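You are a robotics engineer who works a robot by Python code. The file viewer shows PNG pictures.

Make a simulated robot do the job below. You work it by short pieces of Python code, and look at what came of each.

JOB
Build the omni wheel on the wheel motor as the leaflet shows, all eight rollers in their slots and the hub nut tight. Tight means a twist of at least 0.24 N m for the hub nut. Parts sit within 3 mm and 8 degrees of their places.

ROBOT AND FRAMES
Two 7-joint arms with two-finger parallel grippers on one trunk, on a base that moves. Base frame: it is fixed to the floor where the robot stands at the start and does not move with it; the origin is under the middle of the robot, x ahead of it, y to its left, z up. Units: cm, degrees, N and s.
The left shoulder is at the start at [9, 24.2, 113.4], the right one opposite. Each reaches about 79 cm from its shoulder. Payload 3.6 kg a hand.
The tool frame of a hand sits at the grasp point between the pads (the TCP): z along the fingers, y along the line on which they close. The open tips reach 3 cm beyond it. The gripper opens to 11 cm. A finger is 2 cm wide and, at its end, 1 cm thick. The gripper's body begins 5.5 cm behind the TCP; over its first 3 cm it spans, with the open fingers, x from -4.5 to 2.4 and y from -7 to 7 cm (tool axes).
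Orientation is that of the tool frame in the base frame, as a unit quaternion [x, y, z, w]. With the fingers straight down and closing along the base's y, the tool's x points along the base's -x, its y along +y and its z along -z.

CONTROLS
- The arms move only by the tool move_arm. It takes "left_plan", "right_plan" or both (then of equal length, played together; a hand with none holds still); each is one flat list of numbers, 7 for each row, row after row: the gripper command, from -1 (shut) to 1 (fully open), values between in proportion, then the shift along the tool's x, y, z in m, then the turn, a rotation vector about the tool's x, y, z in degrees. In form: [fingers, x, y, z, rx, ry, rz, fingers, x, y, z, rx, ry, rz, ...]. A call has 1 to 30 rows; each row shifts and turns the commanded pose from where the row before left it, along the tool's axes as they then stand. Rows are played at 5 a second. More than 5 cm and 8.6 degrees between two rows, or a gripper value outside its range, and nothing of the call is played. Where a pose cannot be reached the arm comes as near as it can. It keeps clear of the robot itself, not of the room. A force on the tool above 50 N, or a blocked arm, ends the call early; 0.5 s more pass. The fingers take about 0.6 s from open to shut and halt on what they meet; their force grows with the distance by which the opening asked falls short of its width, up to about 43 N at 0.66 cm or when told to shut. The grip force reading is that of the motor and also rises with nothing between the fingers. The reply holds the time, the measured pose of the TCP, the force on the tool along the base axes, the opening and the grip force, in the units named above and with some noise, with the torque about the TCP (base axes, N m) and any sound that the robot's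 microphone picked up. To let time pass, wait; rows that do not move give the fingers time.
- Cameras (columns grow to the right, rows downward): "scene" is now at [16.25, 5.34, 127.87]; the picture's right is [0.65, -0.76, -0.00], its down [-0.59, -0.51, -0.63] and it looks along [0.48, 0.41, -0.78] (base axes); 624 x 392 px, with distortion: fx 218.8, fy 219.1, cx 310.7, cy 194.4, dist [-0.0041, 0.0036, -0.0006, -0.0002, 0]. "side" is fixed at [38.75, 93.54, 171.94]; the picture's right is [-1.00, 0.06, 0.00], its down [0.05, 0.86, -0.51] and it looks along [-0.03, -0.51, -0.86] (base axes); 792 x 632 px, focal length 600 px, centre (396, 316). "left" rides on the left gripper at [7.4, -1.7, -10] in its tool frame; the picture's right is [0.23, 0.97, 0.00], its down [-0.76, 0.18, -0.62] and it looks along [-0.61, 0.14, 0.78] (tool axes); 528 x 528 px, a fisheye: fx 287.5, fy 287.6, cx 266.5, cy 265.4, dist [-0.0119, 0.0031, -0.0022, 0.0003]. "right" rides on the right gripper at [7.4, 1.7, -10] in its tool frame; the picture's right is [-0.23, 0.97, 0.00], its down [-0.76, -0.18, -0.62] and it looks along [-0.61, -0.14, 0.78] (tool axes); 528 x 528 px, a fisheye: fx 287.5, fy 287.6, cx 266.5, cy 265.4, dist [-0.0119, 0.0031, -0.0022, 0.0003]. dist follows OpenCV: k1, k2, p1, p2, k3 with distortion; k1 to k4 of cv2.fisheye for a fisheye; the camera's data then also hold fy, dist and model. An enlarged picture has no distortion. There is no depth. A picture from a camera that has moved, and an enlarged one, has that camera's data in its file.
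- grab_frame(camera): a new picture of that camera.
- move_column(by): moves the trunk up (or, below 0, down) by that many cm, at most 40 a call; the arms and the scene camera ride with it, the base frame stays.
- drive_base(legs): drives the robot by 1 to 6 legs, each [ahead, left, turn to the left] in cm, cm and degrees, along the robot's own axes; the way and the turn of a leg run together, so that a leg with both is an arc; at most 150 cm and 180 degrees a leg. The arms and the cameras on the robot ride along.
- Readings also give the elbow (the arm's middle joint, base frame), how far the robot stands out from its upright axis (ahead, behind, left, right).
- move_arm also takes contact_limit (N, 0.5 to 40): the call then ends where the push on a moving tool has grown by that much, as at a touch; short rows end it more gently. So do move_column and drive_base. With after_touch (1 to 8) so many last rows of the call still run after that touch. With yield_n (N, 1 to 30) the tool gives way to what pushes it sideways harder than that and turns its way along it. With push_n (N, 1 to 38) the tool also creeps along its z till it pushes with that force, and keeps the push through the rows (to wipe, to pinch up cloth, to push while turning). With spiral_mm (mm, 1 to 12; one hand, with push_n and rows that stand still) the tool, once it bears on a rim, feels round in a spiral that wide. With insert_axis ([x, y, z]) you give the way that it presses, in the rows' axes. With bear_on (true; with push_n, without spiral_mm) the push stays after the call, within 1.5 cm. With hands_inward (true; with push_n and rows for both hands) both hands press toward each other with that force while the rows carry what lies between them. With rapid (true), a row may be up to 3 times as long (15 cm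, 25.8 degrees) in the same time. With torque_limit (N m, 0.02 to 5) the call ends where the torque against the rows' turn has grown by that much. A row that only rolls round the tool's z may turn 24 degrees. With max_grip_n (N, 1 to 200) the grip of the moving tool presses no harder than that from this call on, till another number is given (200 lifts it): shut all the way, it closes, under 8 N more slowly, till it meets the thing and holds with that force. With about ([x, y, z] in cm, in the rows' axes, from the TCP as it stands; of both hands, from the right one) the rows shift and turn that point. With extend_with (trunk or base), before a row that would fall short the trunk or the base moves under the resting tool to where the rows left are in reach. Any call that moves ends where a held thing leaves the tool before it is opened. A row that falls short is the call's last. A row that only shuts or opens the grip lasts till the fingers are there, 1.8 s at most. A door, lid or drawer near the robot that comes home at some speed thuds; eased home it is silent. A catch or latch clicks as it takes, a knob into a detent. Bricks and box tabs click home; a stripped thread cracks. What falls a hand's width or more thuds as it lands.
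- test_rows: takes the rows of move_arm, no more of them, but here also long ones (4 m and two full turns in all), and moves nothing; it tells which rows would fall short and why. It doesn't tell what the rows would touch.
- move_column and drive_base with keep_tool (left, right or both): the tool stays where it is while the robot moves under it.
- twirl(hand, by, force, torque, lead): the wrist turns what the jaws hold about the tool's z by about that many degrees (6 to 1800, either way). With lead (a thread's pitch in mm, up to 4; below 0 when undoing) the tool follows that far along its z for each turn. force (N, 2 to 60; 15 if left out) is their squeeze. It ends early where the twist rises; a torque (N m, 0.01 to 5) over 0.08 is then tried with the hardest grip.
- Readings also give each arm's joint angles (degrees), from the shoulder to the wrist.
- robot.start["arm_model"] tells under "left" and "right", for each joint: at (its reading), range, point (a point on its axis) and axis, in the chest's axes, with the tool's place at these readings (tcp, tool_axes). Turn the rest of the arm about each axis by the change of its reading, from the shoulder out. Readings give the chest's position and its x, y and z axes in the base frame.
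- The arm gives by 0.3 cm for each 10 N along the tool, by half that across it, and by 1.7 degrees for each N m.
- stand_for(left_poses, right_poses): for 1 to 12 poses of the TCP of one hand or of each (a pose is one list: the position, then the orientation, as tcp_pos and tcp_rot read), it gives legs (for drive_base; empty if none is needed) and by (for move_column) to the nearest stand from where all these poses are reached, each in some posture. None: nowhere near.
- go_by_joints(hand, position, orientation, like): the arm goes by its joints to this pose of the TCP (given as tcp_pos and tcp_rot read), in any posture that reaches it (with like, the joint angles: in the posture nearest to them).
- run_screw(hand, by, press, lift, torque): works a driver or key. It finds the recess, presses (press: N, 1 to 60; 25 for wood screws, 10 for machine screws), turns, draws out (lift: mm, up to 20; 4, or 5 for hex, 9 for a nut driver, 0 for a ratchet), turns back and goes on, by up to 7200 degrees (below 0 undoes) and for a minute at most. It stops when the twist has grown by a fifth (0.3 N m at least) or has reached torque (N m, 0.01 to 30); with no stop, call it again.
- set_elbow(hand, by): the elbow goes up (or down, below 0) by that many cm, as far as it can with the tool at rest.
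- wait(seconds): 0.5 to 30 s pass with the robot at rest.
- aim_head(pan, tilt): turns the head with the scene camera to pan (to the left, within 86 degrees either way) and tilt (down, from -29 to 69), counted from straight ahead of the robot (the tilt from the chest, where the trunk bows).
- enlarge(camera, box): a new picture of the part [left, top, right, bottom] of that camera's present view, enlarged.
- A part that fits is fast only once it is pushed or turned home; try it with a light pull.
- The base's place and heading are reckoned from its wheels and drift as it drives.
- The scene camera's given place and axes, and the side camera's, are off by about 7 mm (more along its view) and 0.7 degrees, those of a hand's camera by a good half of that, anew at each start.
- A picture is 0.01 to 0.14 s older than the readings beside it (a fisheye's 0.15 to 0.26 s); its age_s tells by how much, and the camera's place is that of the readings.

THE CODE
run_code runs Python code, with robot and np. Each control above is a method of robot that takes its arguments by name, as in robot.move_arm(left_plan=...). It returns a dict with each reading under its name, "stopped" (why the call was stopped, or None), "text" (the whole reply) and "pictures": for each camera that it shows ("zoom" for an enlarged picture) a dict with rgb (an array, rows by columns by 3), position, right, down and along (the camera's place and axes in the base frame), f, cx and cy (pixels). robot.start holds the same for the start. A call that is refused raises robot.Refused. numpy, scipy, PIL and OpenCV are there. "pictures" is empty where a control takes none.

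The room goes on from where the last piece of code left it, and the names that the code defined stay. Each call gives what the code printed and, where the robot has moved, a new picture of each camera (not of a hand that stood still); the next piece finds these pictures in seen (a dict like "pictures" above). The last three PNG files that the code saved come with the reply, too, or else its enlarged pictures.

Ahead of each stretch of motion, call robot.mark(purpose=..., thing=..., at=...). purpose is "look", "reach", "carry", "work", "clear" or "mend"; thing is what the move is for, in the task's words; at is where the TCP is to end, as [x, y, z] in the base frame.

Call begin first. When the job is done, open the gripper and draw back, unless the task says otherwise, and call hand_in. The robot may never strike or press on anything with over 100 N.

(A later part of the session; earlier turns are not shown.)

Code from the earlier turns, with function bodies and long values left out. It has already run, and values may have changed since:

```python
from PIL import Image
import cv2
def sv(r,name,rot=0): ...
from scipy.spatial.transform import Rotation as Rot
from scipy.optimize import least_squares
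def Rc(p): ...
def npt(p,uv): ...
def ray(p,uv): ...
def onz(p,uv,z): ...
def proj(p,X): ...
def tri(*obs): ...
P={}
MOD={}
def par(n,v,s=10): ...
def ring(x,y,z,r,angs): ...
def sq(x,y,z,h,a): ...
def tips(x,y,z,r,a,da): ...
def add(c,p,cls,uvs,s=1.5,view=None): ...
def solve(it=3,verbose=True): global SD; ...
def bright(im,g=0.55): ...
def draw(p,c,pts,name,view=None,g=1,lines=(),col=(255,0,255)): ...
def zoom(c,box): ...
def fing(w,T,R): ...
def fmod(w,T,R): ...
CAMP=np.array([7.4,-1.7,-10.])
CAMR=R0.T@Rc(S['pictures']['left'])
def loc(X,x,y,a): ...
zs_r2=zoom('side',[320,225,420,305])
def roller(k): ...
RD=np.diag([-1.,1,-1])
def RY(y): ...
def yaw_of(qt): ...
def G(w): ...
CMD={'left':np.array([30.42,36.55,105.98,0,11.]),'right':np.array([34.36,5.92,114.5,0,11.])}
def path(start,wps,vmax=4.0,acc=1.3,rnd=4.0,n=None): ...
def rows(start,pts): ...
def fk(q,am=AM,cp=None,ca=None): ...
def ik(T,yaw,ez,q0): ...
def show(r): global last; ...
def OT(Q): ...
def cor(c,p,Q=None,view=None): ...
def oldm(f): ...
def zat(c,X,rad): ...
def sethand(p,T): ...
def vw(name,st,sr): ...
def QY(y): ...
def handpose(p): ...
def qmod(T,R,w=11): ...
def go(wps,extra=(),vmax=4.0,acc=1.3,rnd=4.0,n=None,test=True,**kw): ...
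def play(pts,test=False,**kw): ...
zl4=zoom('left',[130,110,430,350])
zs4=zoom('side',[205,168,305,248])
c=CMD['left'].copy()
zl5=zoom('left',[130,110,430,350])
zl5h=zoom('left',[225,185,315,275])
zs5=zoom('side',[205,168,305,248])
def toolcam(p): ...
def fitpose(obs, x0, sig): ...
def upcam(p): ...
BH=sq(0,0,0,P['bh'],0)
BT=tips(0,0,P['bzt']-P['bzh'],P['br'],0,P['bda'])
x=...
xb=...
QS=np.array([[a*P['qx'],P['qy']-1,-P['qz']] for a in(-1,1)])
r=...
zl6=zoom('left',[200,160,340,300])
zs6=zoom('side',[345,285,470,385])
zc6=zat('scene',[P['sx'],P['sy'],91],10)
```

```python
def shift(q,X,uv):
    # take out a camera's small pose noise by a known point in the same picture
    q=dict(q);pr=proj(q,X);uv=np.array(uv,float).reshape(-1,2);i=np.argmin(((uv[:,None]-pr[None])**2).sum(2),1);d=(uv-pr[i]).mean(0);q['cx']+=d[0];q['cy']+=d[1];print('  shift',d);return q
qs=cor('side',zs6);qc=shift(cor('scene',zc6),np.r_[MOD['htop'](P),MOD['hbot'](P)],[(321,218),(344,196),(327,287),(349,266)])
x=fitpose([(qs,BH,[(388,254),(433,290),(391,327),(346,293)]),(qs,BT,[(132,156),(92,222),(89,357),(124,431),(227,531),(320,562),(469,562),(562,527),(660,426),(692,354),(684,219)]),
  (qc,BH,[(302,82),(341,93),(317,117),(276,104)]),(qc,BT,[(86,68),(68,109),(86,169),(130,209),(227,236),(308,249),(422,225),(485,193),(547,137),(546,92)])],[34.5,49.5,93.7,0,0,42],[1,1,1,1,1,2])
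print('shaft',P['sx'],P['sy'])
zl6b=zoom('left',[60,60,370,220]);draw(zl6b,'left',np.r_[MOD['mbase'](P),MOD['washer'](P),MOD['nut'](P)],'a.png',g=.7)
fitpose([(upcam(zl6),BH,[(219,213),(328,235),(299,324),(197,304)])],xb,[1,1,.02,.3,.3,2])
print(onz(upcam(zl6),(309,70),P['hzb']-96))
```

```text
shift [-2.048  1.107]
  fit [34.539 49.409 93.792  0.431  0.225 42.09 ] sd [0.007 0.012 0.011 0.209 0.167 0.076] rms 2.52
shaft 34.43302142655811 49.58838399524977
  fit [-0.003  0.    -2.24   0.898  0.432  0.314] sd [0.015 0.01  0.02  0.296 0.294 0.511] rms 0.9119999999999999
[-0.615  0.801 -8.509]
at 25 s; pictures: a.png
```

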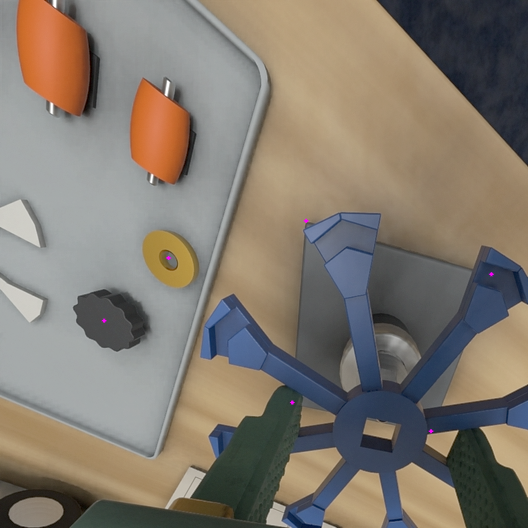

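```python
c=CMD['left']+[-0.09,0.16,-2.15,0,0]
r=go([c],vmax=1.2,acc=0.6,test=False)
zl7=zoom('left',[225,175,315,265]);draw(zl7,'left',[],'a.png',g=.7)
zs7=zoom('side',[345,285,470,385]);draw(zs7,'side',MOD['htop'](P),'b.png',g=.7)
zc7=zat('scene',[P['sx'],P['sy'],90],10);draw(zc7,'scene',[],'c.png',g=.7);print(handpose(zl7))
```

```text
t 27.8 stop: None | pos [34.24, 49.62, 93.92] yaw 41.84 tilt [-0.26  0.03] F [0.3, 0.6, -1.6] T [0.0, -0.02, 0.02] w 6.8 gf 19.2 q [93.2, 63.4, -79.3, 77.4, 123.1, -113.7, 63.6] 
   cmd [34.343 49.748 93.85  42.086  0.   ] err [-0.103 -0.128  0.07 ]
(array([34.439, 49.738, 93.771]), np.float64(42.06468437383316), array([-0.209, -0.011]))
at 29 s; pictures: scene, left, side, a.png, b.png, c.png
```

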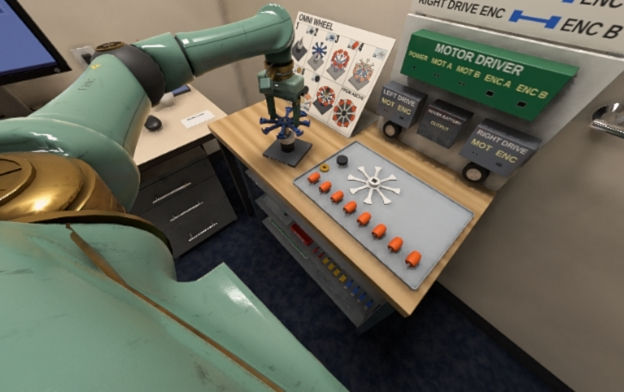

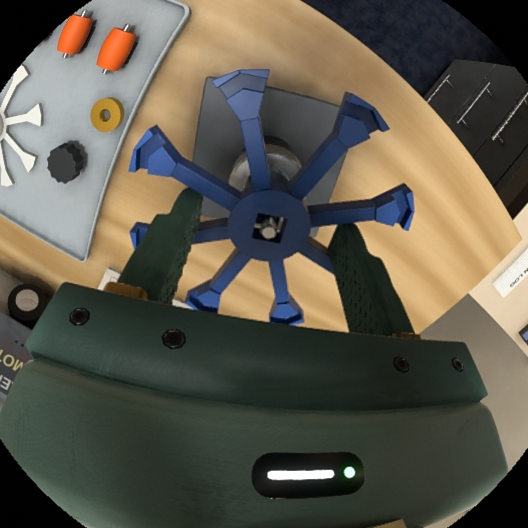

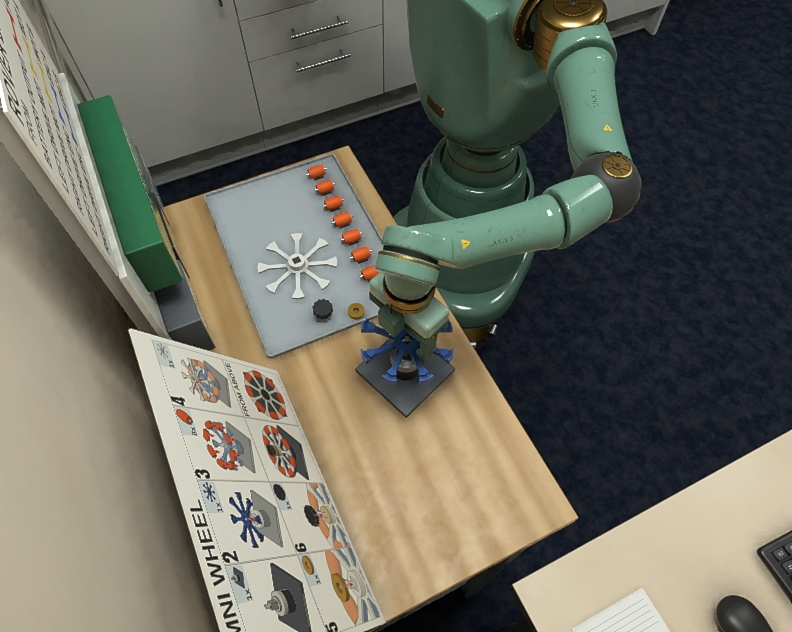

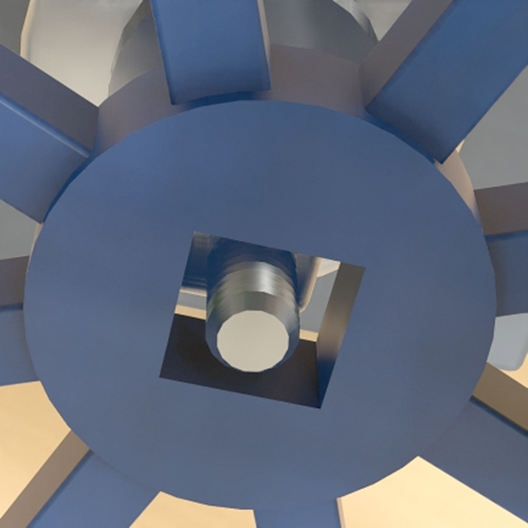

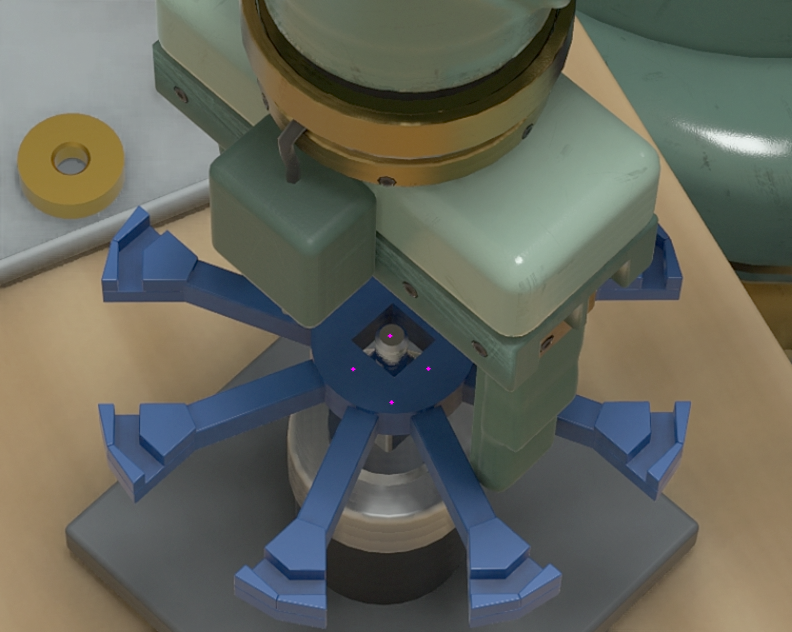

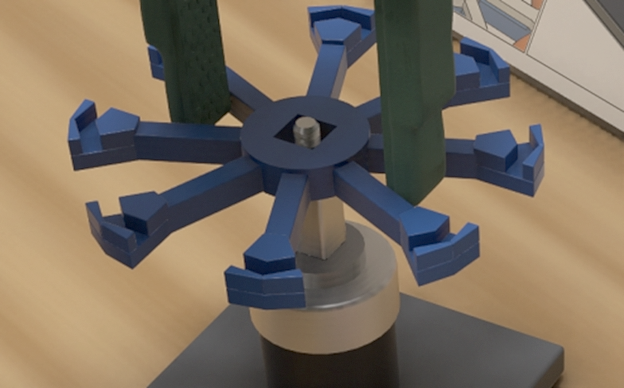

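```python
def mid(c):
    a,b,c2,d=[np.r_[x,1.] for x in c];m=np.cross(np.cross(a,c2),np.cross(b,d));return m[:2]/m[2]
def rel(X,obs):
    # offset of a point B from the known point X, from pixel pairs (X, B) in several cameras
    f=lambda d: np.concatenate([(proj(q,X+d)[0]-proj(q,X)[0]-(np.array(b)-a)) for q,a,b in obs]);s=least_squares(f,np.zeros(3));return s.x,s.fun
ST=MOD['stud'](P)[0]
print(rel(ST,[(cor('left',zl7),(253,341),mid([(194,231),(367,267),(321,409),(159,378)])),(cor('side',zs7),(391,335),mid([(391,302),(436,339),(394,377),(350,341)])),(cor('scene',zc7),(306,123),mid([(299,114),(338,125),(313,149),(273,137)]))]))
print(proj(cor('side',zs7),ST))
```

```text
(array([-0.055,  0.023, -0.253]), array([-0.549, -0.134,  0.572,  0.729, -0.914, -0.694]))
[[392.    334.474]]
at 29 s; pictures: none, as the robot has not moved
```

```python
c=CMD['left']+[0.05,-0.02,0,0,0]
r=play([c+[0,0,-d,0,0] for d in (0.2,0.45,0.7,1.1,1.6,2.1,2.5,2.8,3.0,3.15)],contact_limit=4)
zs8=zoom('side',[345,310,470,410]);draw(zs8,'side',[],'b.png',g=.7)
zc8=zat('scene',[P['sx'],P['sy'],88],10);draw(zc8,'scene',[],'c.png',g=.7);print(r['text'][:200])
```

```text
t 33.0 stop: None | pos [34.51, 49.64, 90.76] yaw 41.84 tilt [-0.4   0.09] F [0.1, 0.2, -1.4] T [0.02, -0.01, -0.02] w 6.79 gf 19.6 q [89.1, 63.0, -79.1, 77.0, 119.3, -108.3, 60.7] 
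   cmd [34.393 49.728 90.7   42.086  0.   ] err [ 0.117 -0.088  0.06 ]
t: 33.0
left_tcp_pos: [34.51, 49.64, 90.76]
left_tcp_rot: [-0.357, 0.934, 0.002, -0.003]
left_contact_force: [0.1, 0.2, -1.4]
left_torque: [0.02, -0.01, -0.02]
left_gripper_width: 6.79
left_finger_for
at 34 s; pictures: scene, left, side, b.png, c.png
```

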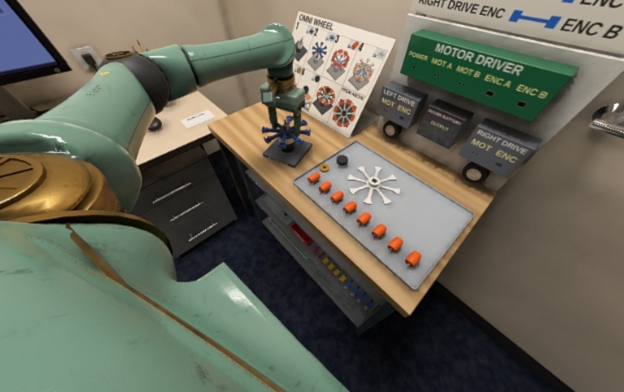

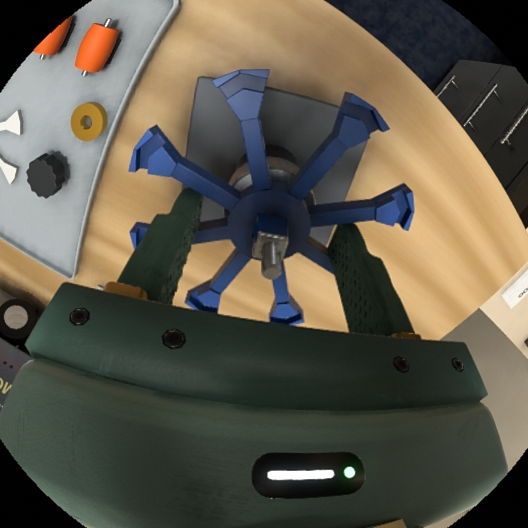

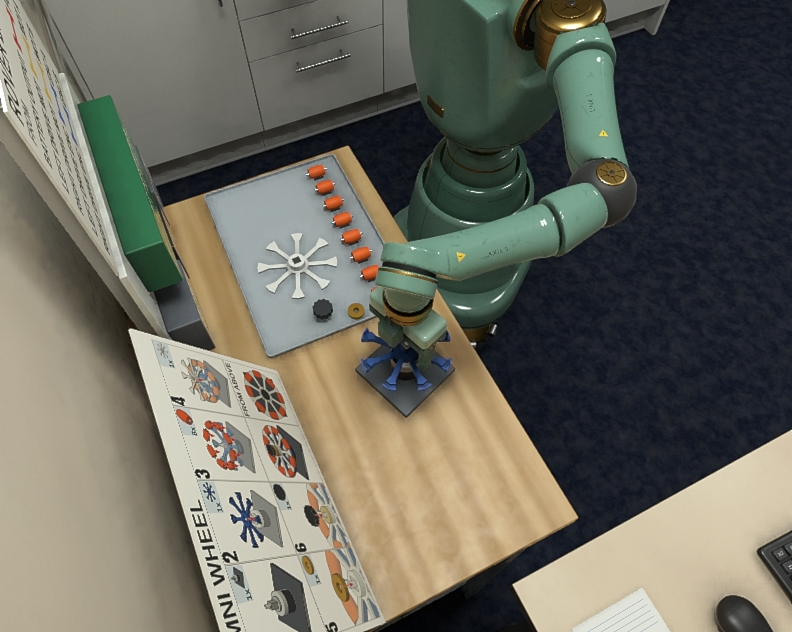

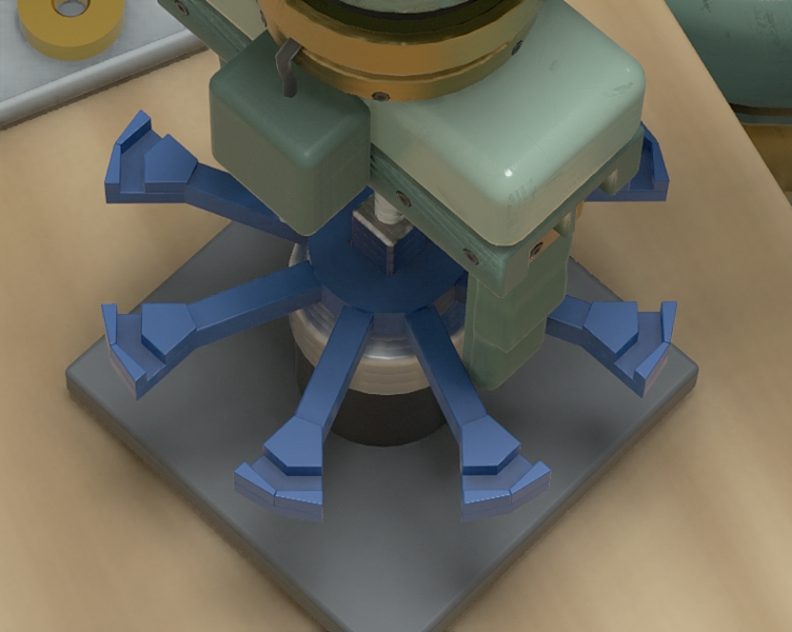

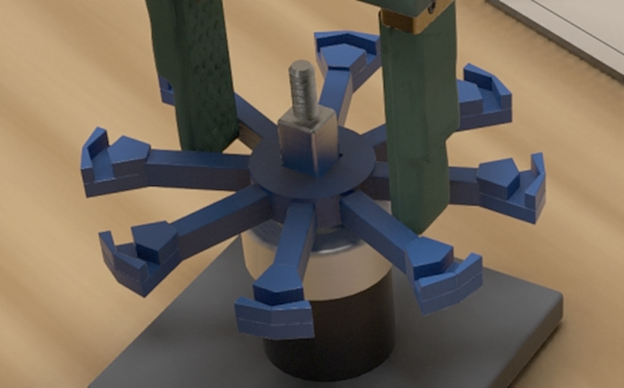

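```python
c=CMD['left'].copy()
r=play([c+[0,0,-0.08,0,0],c+[0,0,-0.16,0,0]],contact_limit=6)
RP={k:roller(k) for k in range(1,9)}
for k in RP: print(k,RP[k])
assert r['left_contact_force'][2]>-0.5
def reach_roller(k,wopen):
    c=CMD['left'].copy();c[4]=wopen
    X,a,_=RP[k];a=20.6
    robot.mark(purpose='clear',thing='placed part',at=[round(c[0],1),round(c[1],1),round(c[2],1)])
    play([c])
    robot.mark(purpose='reach',thing='roller',at=[round(X[0],1),round(X[1],1),84.1])
    return X,a,c
X,a,c=reach_roller(1,8.2)
r=go([[c[0],c[1],98.5,c[3],8.2],[X[0],X[1],96,a,3.6],[X[0],X[1],86.6,a,3.6]],vmax=3.5,acc=1.1,rnd=[(3,6),(4,6)])
zl9=zoom('left',[205,130,335,260]);draw(zl9,'left',[],'a.png',g=.7);print(handpose(zl9))
zs9=zoom('side',[345,310,470,410]);draw(zs9,'side',[],'b.png',g=.7)
```

```text
t 36.5 stop: None | pos [34.48, 49.64, 90.75] yaw 41.84 tilt [-0.21 -0.08] F [-1.1, -0.2, 3.2] T [-0.07, -0.02, -0.05] w 6.79 gf 19.4 q [89.0, 63.0, -79.0, 76.8, 119.3, -108.2, 60.5] 
   cmd [34.393 49.728 90.54  42.086  0.   ] err [ 0.087 -0.088  0.21 ]
1 (array([37.679, 34.381, 81.607]), np.float64(20.56287330067137), np.float64(4.344971534471635))
2 (array([39.366, 30.109, 81.607]), np.float64(20.320867459494522), np.float64(4.354584142273859))
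3 (array([41.043, 25.846, 81.607]), np.float64(20.14304535468312), np.float64(4.339728369736641))
4 (array([42.706, 21.572, 81.607]), np.float64(20.780480957933776), np.float64(4.3221032335775575))
5 (array([44.399, 17.309, 81.607]), np.float64(20.389742544343477), np.float64(4.3220594415234785))
6 (array([46.07 , 13.053, 81.607]), np.float64(20.33520608856622), np.float64(4.3309564828153))
7 (array([47.74 ,  8.778, 81.607]), np.float64(20.37882365170901), np.float64(4.314622738478214))
8 (array([49.432,  4.542, 81.607]), np.float64(20.68430656143197), np.float64(4.329730776909853))
t 37.2 stop: None | pos [34.41, 49.74, 90.55] yaw 41.84 tilt [-0.21 -0.08] F [0.2, -0.3, 0.0] T [-0.04, 0.0, 0.0] w 8.17 gf 0.1 q [88.9, 63.0, -79.0, 76.7, 119.2, -108.0, 60.4] 
   cmd [34.393 49.728 90.54  42.086  8.2  ] err [0.017 0.012 0.01 ]
t 40.1 stop: None | pos [37.61, 34.3, 86.75] yaw 20.51 tilt [-0.13  0.09] F [-0.3, 0.1, 0.3] T [0.01, 0.04, -0.02] w 3.8 gf 0.0 q [82.9, 59.3, -80.3, 103.2, 112.4, -104.3, 67.3] 
   cmd [37.679 34.381 86.6   20.6    3.6  ] err [-0.069 -0.081  0.15 ]
(array([37.729, 34.417, 86.686]), np.float64(20.51440788977653), array([-0.091, -0.049]))
at 40 s; pictures: scene, left, side, a.png, b.png
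```

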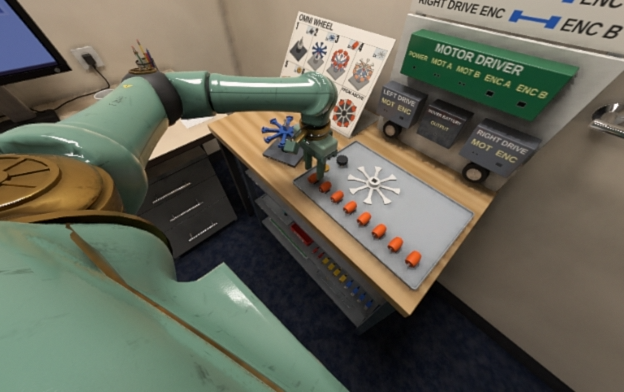

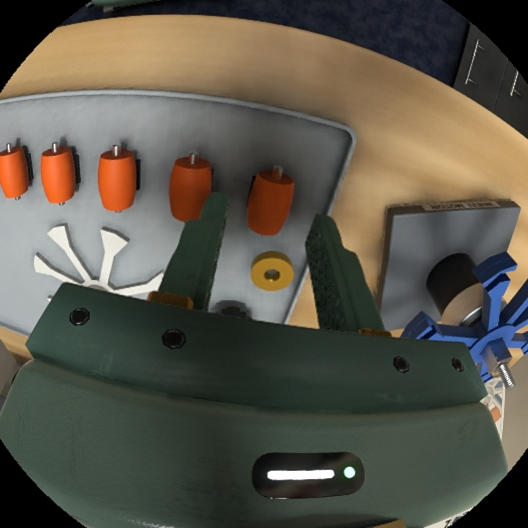

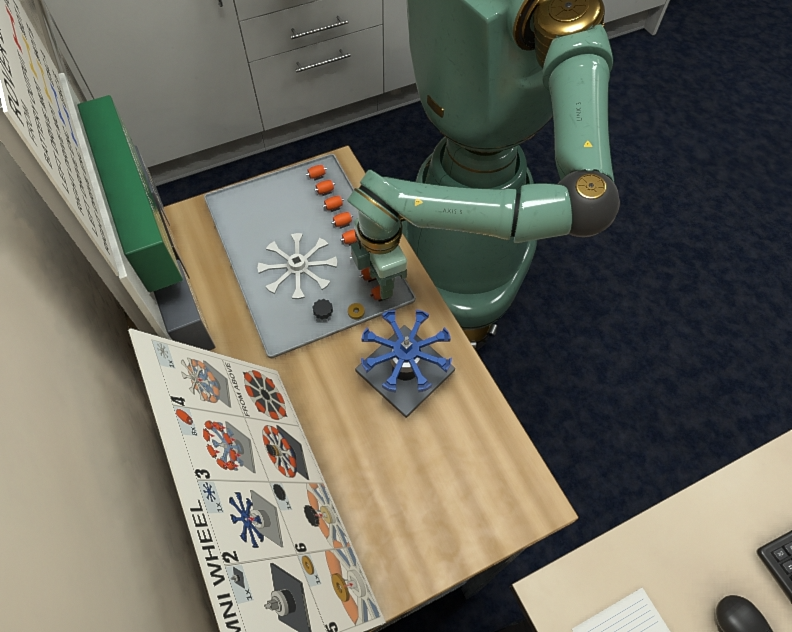

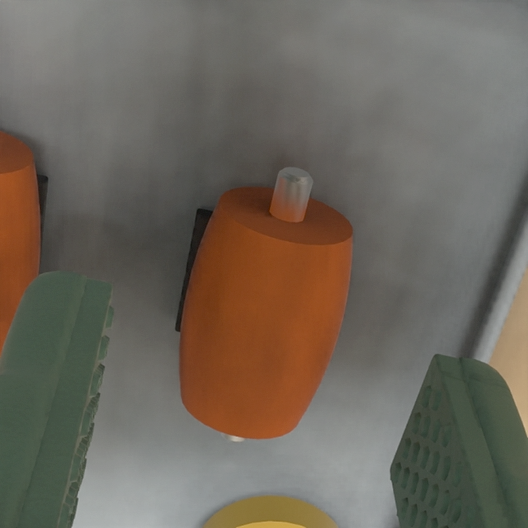

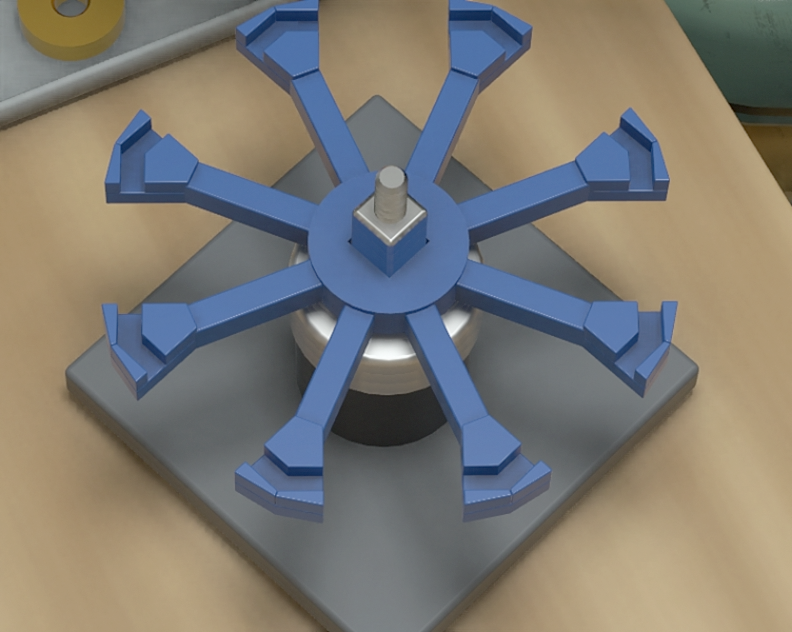

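```python
from scipy.spatial import ConvexHull
RSH=[1.53,1.14,0.93]
def rmodel(x,sh=None):
    L,r0,r1=sh if sh is not None else RSH;s=np.linspace(-1,1,9);a=np.radians(np.arange(0,360,7.5))
    M=np.concatenate([np.c_[np.full(len(a),L*t),(r0-(r0-r1)*t*t)*np.cos(a),(r0-(r0-r1)*t*t)*np.sin(a)] for t in s])
    return M@Rot.from_euler('yz',[x[4],x[3]],degrees=True).as_matrix().T+x[:3]
def omask(im):
    f=cv2.GaussianBlur(im,(3,3),0).astype(float)+1;return ((f[...,0]/f[...,1]>1.75)&(f[...,0]/f[...,2]>2)&(f[...,0]>25)).astype(np.uint8)
def rfit(q,x0,sig,shape=False,name=None):
    m=omask(q['rgb']);n,lab=cv2.connectedComponents(m);cu=proj(q,x0[:3])[0].astype(int);m=(lab==lab[cu[1],cu[0]]).astype(np.uint8)
    C=max(cv2.findContours(m,cv2.RETR_EXTERNAL,cv2.CHAIN_APPROX_NONE)[0],key=len)[:,0].astype(float)[::2]
    x0=np.r_[x0,RSH];sig=np.r_[sig,[.3 if shape else 1e-3]*3]
    def f(x):
        E=ConvexHull(proj(q,rmodel(x,x[5:]))).equations;return np.r_[(x-x0)/sig*3,((C@E[:,:2].T+E[:,2]).max(1)+.5)]
    s=least_squares(f,x0,loss='soft_l1',f_scale=2,diff_step=None,x_scale=sig)
    f2=lambda x:(lambda e: np.r_[e[:8],np.sign(e[8:])*np.sqrt(np.log1p((e[8:]/1.2)**2))])(f(x))
    s=least_squares(f2,s.x,x_scale=sig)
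    if name:
        U=proj(q,rmodel(s.x,s.x[5:]));im=bright(q['rgb'],.7).copy();cv2.polylines(im,[(U[ConvexHull(U).vertices]*16).astype(np.int32)],True,(0,255,0),1,cv2.LINE_AA,4);Image.fromarray(im).save(name)
    print('  roller',s.x,'inliers',(np.abs(f(s.x)[8:])<1.5).mean().round(2));return s.x
xr=rfit(upcam(zl9),[0,0,81.607-86.68,0,0],[1,1,.003,3,.1],True,'a.png')
print(onz(upcam(zl9),(294,174),81.607-86.68))
for k in (1,2,3): rfit(cor('side',zs_r2),[*RP[k][0],20.5,0],[1,1,.003,3,.1],True)
xw=fitpose([(cor('side',zs9),BT,[(141,110),(106,172),(102,305),(134,376),(235,477),(322,505),(463,504),(551,473),(644,372),(678,302),(669,169),(630,107),(532,29),(235,31)])],[P['sx'],P['sy'],88.55,0,0,42],[1,1,.02,.3,.3,2])
for uu in [(168,133),(146,181),(152,119),(120,172),(143,303),(166,353),(118,315),(146,368),(264,455),(321,474),(243,464),(322,491)]: print(loc(onz(cor('side',zs9),uu,xw[2]-.05),xw[0],xw[1],xw[5]))
```

```text
roller [-0.009  0.043 -5.073  1.079 -0.001  1.585  1.182  0.96 ] inliers 0.93
[-2.17  -0.02  -5.073]
  roller [37.706 34.393 81.607 21.341  0.001  1.575  1.181  0.965] inliers 0.9
  roller [39.383 30.137 81.607 21.38   0.001  1.577  1.192  0.96 ] inliers 0.91
  roller [41.057 25.869 81.607 21.197  0.001  1.575  1.19   0.954] inliers 0.92
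  fit [34.452 49.571 88.546  0.191  0.144 41.937] sd [0.009 0.016 0.02  0.221 0.224 0.091] rms 3.828
[6.073 1.685 6.302]
[ 6.017 -1.732  6.261]
[6.648 1.686 6.859]
[ 6.671 -1.99   6.962]
[6.037 1.669 6.264]
[ 6.    -1.715  6.241]
[6.644 1.994 6.936]
[ 6.624 -1.771  6.856]
[6.238 1.894 6.519]
[ 6.252 -1.709  6.482]
[6.758 1.703 6.969]
[ 6.694 -1.688  6.903]
at 40 s; pictures: a.png
```

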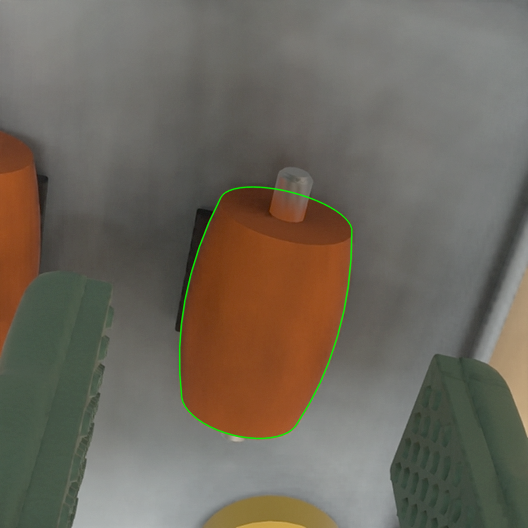

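```python
RSH[:]=[1.58,1.185,0.96]
def slotlines(x,dz=-.05,ri=6.065,ro=6.70,ks=range(8)):
    out=[]
    for k in ks:
        R=Rot.from_euler('z',x[5]+45*k+22.5,degrees=True).as_matrix();a=Rot.from_euler('z',-22.5,degrees=True).as_matrix()
        for r_ in (ri,ro,7.06):
            p=a@[r_,1.69,dz];out.append(np.array([p,[r_/np.cos(np.radians(22.5)),0,dz],p*[1,-1,1]])@R.T+x[:3])
    return out
z=zoom('side',[370,362,440,402]);draw(z,'side',[],'a.png',g=.7,lines=slotlines(xw))
draw(zs9,'side',[],'b.png',g=.7,lines=slotlines(xw))
```

```text
at 40 s; pictures: a.png, b.png
```

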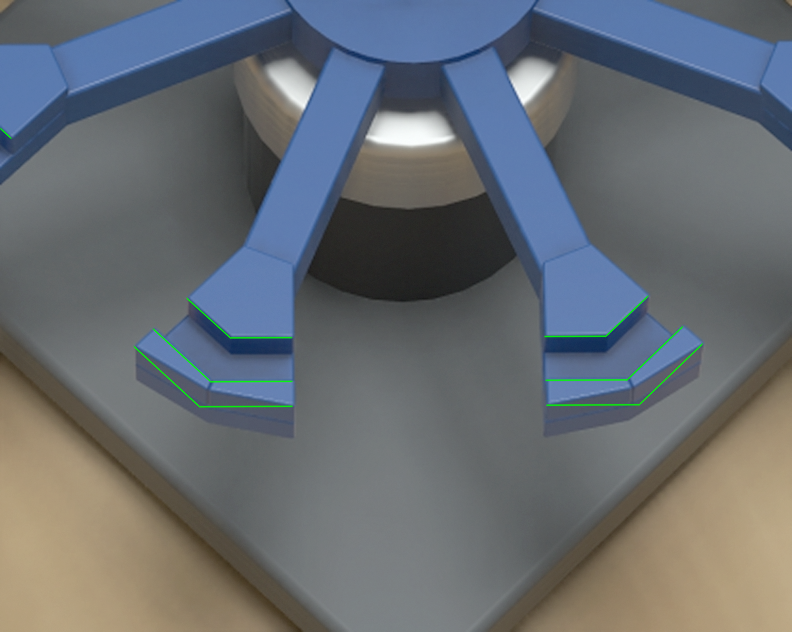

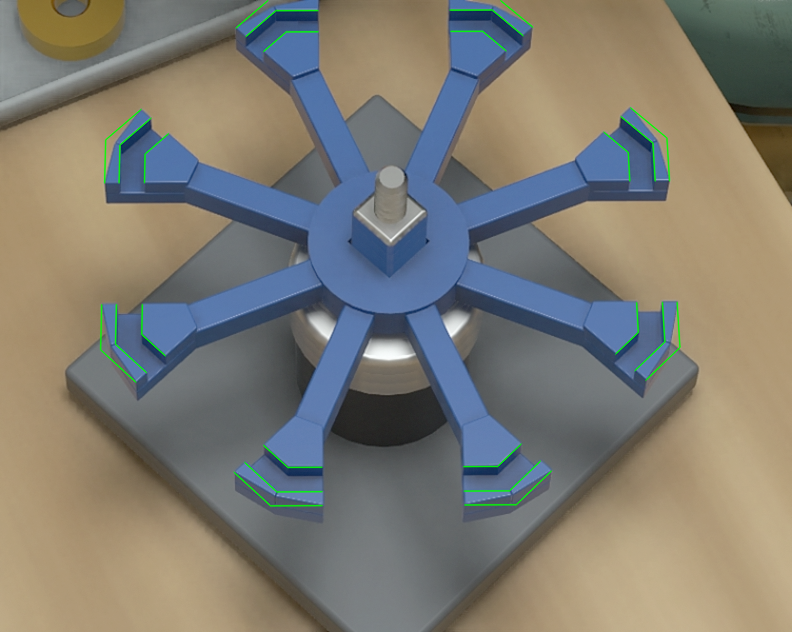

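```python
WC=np.array([34.45,49.58]);WA=42.0;RS=6.38
def slot(k):
    th=WA+45*k;ps=(th-90+70)%180-70
    return WC+RS*np.array([np.cos(np.radians(th)),np.sin(np.radians(th))]),ps
def shut(n=15):
    c=CMD['left'].copy();c[4]=0;return play([c],max_grip_n=n)
def inhand(name='a.png'):
    z=zoom('left',[205,160,335,290]);return z,rfit(upcam(z),[0,0,-2.45,0,0],[1,.3,.1,3,2],False,name)
r=go([[X[0]+.01,X[1]+.03,84.0,21.4,3.6]],vmax=1.5,acc=.7,test=False)
r=shut()
z,xr=inhand()
assert 2.0<r['left_gripper_width']<2.5
def carry(k,xr,off=(0,0),zt=97.5):
    c=CMD['left'].copy();s,ps=slot(k);s=s-Rot.from_euler('z',ps,degrees=True).apply([xr[0],xr[1],0])[:2]+off
    robot.mark(purpose='carry',thing='roller',at=[round(s[0],1),round(s[1],1),90.6])
    return go([[c[0],c[1],zt,c[3],0],[s[0],s[1],zt,ps,0],[s[0],s[1],92.2,ps,0]],vmax=3.5,acc=1.0,rnd=[(6,4),(4,3.5)])
r=carry(2,xr,(0,0.1),98)
def look(k):
    global zl,zs,zc
    s,ps=slot(k)
    zl=zoom('left',[185,125,355,295]);draw(zl,'left',[],'a.png',g=.6)
    zs=zat('side',[*s,89],6);draw(zs,'side',[],'b.png',g=.7)
    zc=zat('scene',[*s,89],8);draw(zc,'scene',[],'c.png',g=.7);print(handpose(zl))
look(2)
```

```text
t 41.3 stop: None | pos [37.65, 34.4, 84.03] yaw 21.32 tilt [-0.23 -0.04] F [-0.7, 0.1, -0.1] T [0.03, 0.02, -0.01] w 3.8 gf 0.1 q [79.7, 58.4, -80.6, 101.5, 108.5, -100.7, 65.9] 
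   cmd [37.689 34.411 84.    21.4    3.6  ] err [-0.039 -0.011  0.03 ]
t 42.9 stop: None | pos [37.65, 34.25, 83.91] yaw 21.32 tilt [0.2  0.15] F [1.0, -0.8, 1.7] T [0.0, -0.01, 0.05] w 2.26 gf 12.5 q [79.5, 58.7, -80.5, 102.1, 107.9, -100.1, 66.0] 
   cmd [37.689 34.411 84.    21.4    0.   ] err [-0.039 -0.161 -0.09 ]
  roller [-0.031 -0.01  -2.48  -0.305 -0.216  1.58   1.185  0.96 ] inliers 0.66
t 46.2 stop: None | pos [30.16, 54.45, 92.19] yaw 41.94 tilt [-0.19  0.17] F [0.1, -0.4, -1.3] T [-0.01, -0.03, -0.02] w 2.26 gf 12.6 q [88.8, 66.6, -75.6, 70.4, 120.4, -111.3, 51.9] 
   cmd [30.198 54.45  92.2   42.     0.   ] err [-0.038  0.    -0.01 ]
(array([30.296, 54.514, 92.156]), np.float64(42.05138054904863), array([-0.171,  0.086]))
at 46 s; pictures: scene, left, side, a.png, b.png, c.png
```

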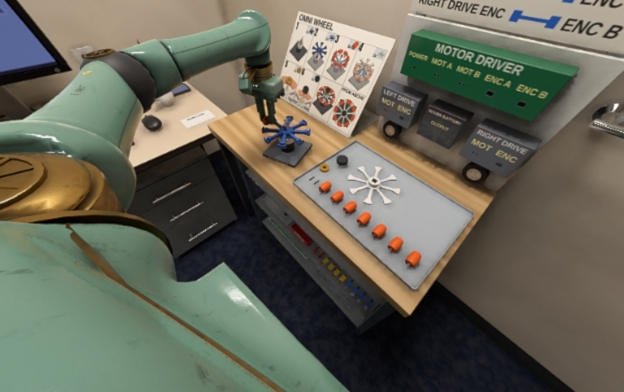

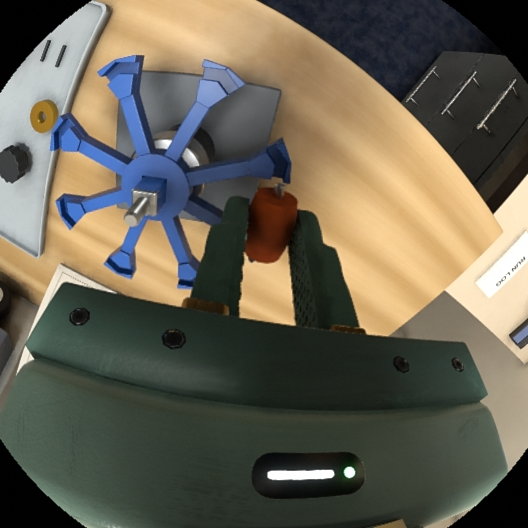

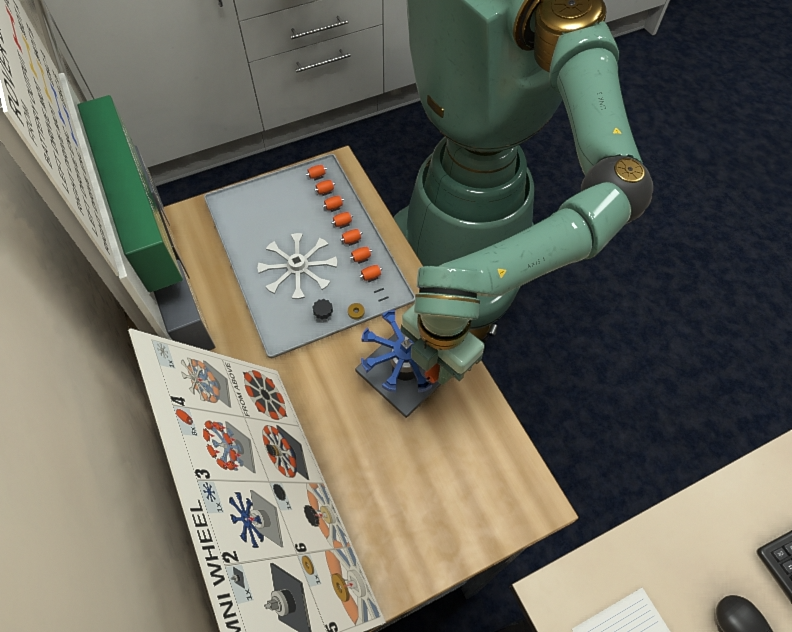

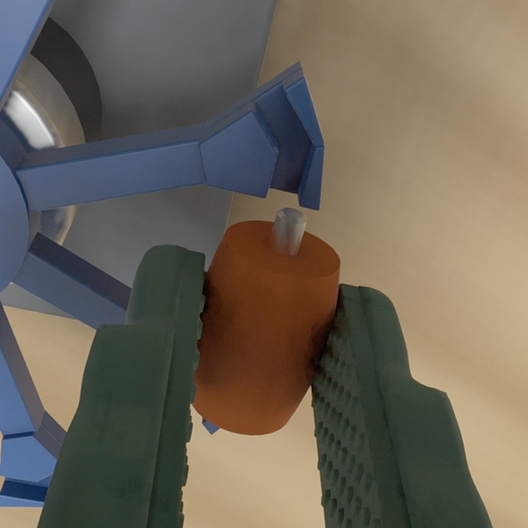

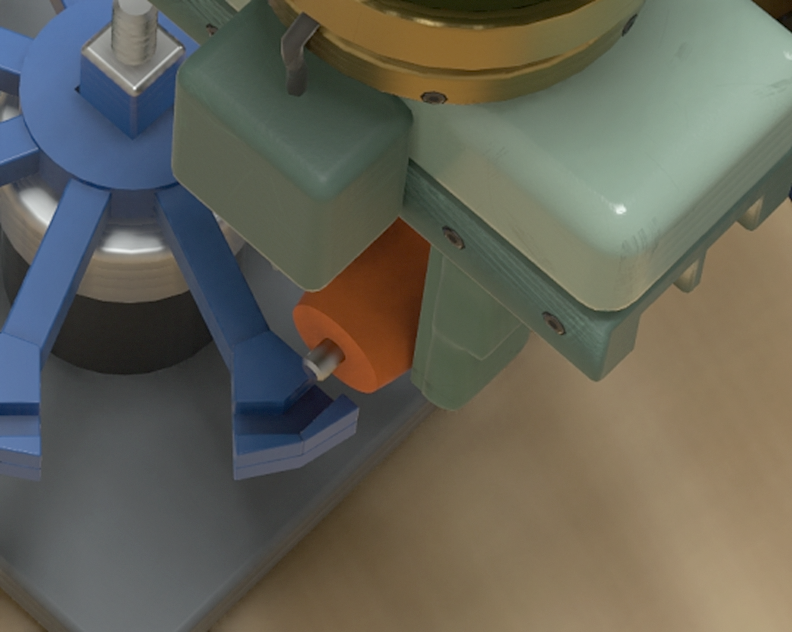

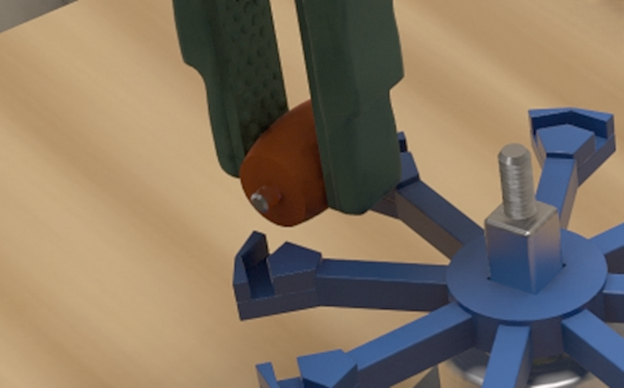

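```python
BSH=[0.36,-0.22,1.69,7.06,7.30,-1.06]
def Rz(a): return Rot.from_euler('z',a,degrees=True).as_matrix()
def bparts(sh):
    hw,zs_,g,ro,rt,zb=sh;a=Rz(-22.5)[:2,:2];e=lambda r_: a@[r_,g];m=np.array([1,-1])
    pr=lambda pts,z0,z1: np.array([[*p,z] for p in pts for z in(z0,z1)])
    one=[pr([(1.8,hw),(1.8,-hw),(5.35,hw),(5.35,-hw)],zb,zs_),pr([e(5.02),e(ro),(rt,0),e(ro)*m,e(5.02)*m],zb,-.55),pr([e(5.02),e(6.065),(6.565,0),e(6.065)*m,e(5.02)*m],zb,-.05),
         pr([e(6.7),e(ro),(rt,0),(7.24,0)],zb,-.05),pr([e(6.7)*m,e(ro)*m,(rt,0),(7.24,0)],zb,-.05)]
    return [pr(ring(0,0,0,2,np.arange(0,360,12))[:,:2],zb,0)]+[p@Rz(22.5+45*k).T for k in range(8) for p in one]
def tf(x,M): return M@(Rot.from_rotvec(np.radians([x[3],x[4],0])).as_matrix()@Rz(x[5])).T+x[:3]
def bmask(im):
    f=cv2.GaussianBlur(im,(3,3),0).astype(float)+2;return ((f[...,2]/f[...,0]>1.3)&(f[...,2]/f[...,1]>1.18)).astype(np.uint8)
def silfit(q,mask,parts,sh0,x0,sig,shape=False,name=None,bg=True):
    C=np.concatenate([c[:,0] for c in cv2.findContours(mask,cv2.RETR_LIST,cv2.CHAIN_APPROX_NONE)[0] if len(c)>40]);H,W=mask.shape
    C=C[(C.min(1)>2)&(C[:,0]<W-3)&(C[:,1]<H-3)].astype(float);C=C[::max(1,len(C)//900)]
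    x0=np.r_[x0,sh0];sig=np.r_[sig,[.1]*len(sh0)];n=len(x0) if shape else 6
    def d(x):
        x=np.r_[x,x0[n:]];ps=parts(x[6:]);U=proj(q,tf(x,np.concatenate(ps)));o=[];i=0
        for p in ps:
            E=ConvexHull(U[i:i+len(p)]).equations;i+=len(p);o.append((C@E[:,:2].T+E[:,2]).max(1))
        return np.min(o,0)+.5
    x=x0[:n]
    for sc in(8,3,1.2):
        f=lambda x:(lambda e: np.r_[(x-x0[:n])/sig[:n]*3,np.sign(e)*np.sqrt(np.log1p((e/sc)**2))])(d(x))
        x=least_squares(f,x,x_scale=sig[:n],max_nfev=20).x
    if name:
        xx=np.r_[x,x0[n:]];im=bright(q['rgb'],.7).copy()
        for p in parts(xx[6:]):
            U=proj(q,tf(xx,p));cv2.polylines(im,[(U[ConvexHull(U).vertices]*16).astype(np.int32)],True,(0,255,0),1,cv2.LINE_AA,4)
        Image.fromarray(im).save(name)
    print('  plate',x,'inliers',(np.abs(d(x))<1.5).mean().round(2));return x
def wheelfit(k,shape=False,name='b.png'):
    c=CMD['left'];x0=np.r_[Rz(-c[3])@(np.r_[WC,88.55]-c[:3]),0,0,0]
    U=proj(upcam(seen['left']),ring(*x0[:3],7.8,np.arange(0,360,15)));a=np.maximum(U.min(0),0);b=np.minimum(U.max(0),528)
    z=zoom('left',[*a,*b]);x=silfit(upcam(z),bmask(z['rgb']),bparts,BSH,x0,[1,1,.2,.5,.5,2],shape,name)
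    S_=tf(x,ring(0,0,-.35,RS,45*np.arange(8)));s=S_[np.argmin(np.hypot(S_[:,0],S_[:,1]))];print('  slot in hand',s);return x,s
x,s=wheelfit(2,True)
x,s=wheelfit(2,False)
z,xr=inhand()
print([onz(upcam(zl),uu,s[2]+.3) for uu in [(265,197),(299,205),(320,210)]],onz(upcam(zl),(291,214),xr[2]))
```

```text
plate [-0.077 -6.35  -3.993 -0.144 -0.376  0.033  0.383 -0.235  1.693  6.995  7.279 -1.037] inliers 0.5
  slot in hand [-0.078  0.03  -4.359]
  plate [-0.041 -6.368 -4.056 -0.15  -0.401  0.056] inliers 0.5
  slot in hand [-0.045  0.011 -4.423]
  roller [-0.031 -0.012 -2.478 -0.287 -0.347  1.58   1.185  0.96 ] inliers 0.54
[array([-1.744, -0.322, -4.123]), array([-1.741,  0.303, -4.123]), array([-1.737,  0.693, -4.123])] [-2.19  -0.03  -2.478]
at 46 s; pictures: b.png, a.png
```

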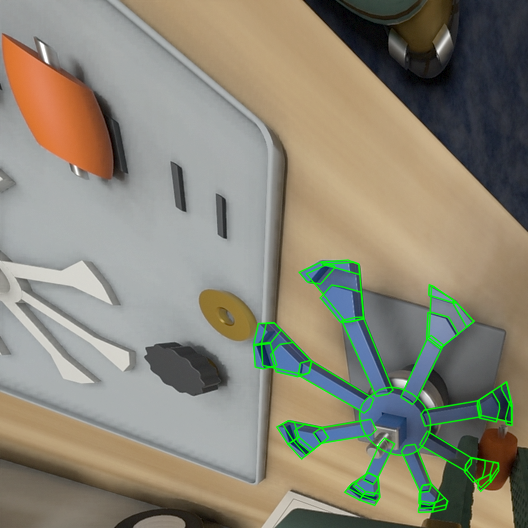

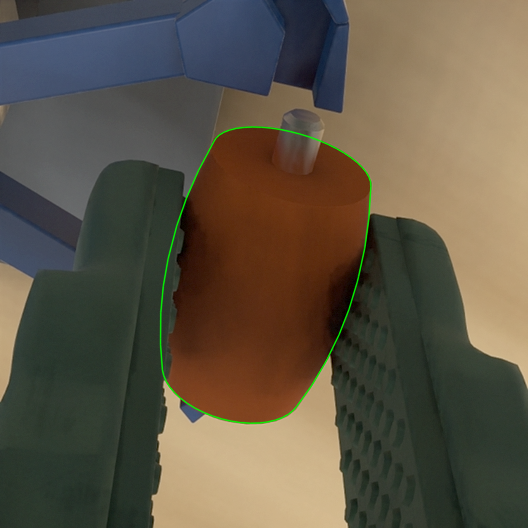

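```python
qs=cor('side',zs);qc=shift(cor('scene',zc),ST[None],[(513,151)])
PIN=np.array([[-2.16,0,0],[2.16,0,0]])
x=fitpose([(qs,PIN[1:],[(312,371)]),(qc,PIN[:1],[(257,205)])],[30.2,54.35,89.7,0,0,42],[1,1,1,.3,.3,.3]);print(slot(2),Rz(-42)@(np.r_[slot(2)[0],88.2]-x[:3]))
z=zoom('left',[50,50,300,300]);draw(z,'left',[],'a.png',g=.8)
za=zoom('left',[90,45,300,190]);draw(za,'left',[],'b.png',g=.8)
zb=zoom('left',[50,110,230,290]);draw(zb,'left',[],'c.png',g=.8)
print(seen['left']['age_s'],z['f'],za['f'],zb['f'])
```

```text
shift [-2.642  0.604]
  fit [30.199 54.328 89.718 -0.002  0.002 41.927] sd [0.018 0.023 0.03  0.3   0.3   0.274] rms 0.312
(array([30.181, 54.321]), 42.0) [-0.017  0.007 -1.518]
0.227 361.8 477.3 542.0
at 46 s; pictures: a.png, b.png, c.png
```

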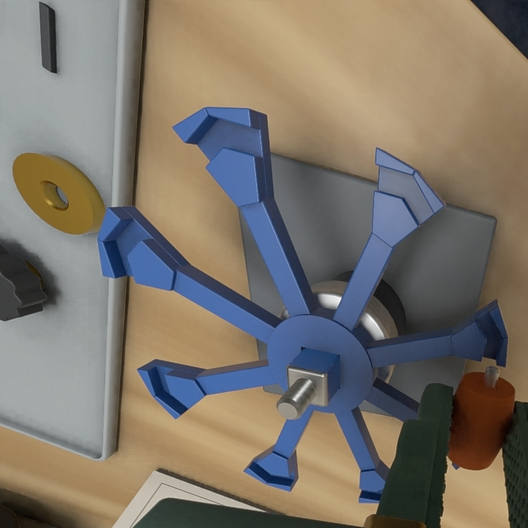

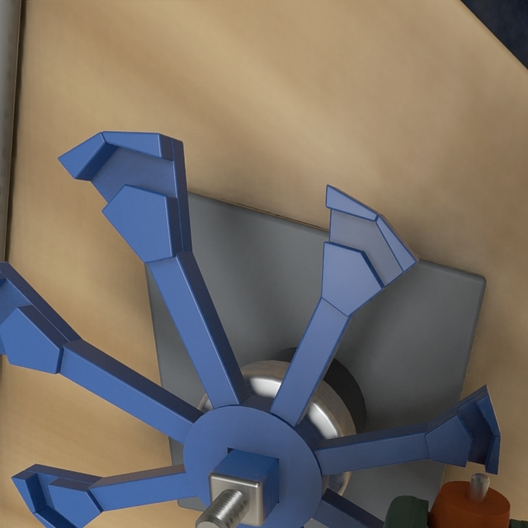

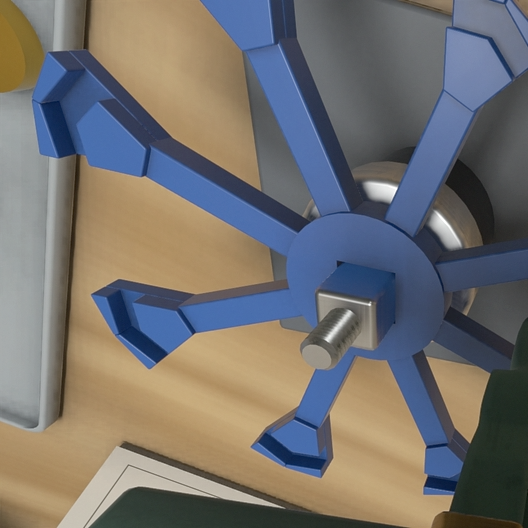

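```python
def lower(dx,dy,dz):
    c=CMD['left'].copy();c[:3]+=Rz(c[3])@[dx,dy,0]
    return play([c+[0,0,-dz*f,0,0] for f in (0.12,0.4,0.68,0.88,1.0)],contact_limit=3)
r=lower(-0.015,0.01,1.48)
look(2)
```

```text
t 47.5 stop: None | pos [30.21, 54.39, 90.76] yaw 41.94 tilt [-0.23  0.28] F [-0.7, 0.5, -0.3] T [0.08, 0.0, -0.01] w 2.26 gf 12.5 q [86.9, 66.3, -75.6, 70.1, 118.8, -108.6, 50.5] 
   cmd [30.18  54.447 90.72  42.     0.   ] err [ 0.03  -0.057  0.04 ]
(array([30.152, 54.465, 90.843]), np.float64(42.148166512959044), array([-0.196,  0.165]))
at 48 s; pictures: scene, left, side, a.png, b.png, c.png
```

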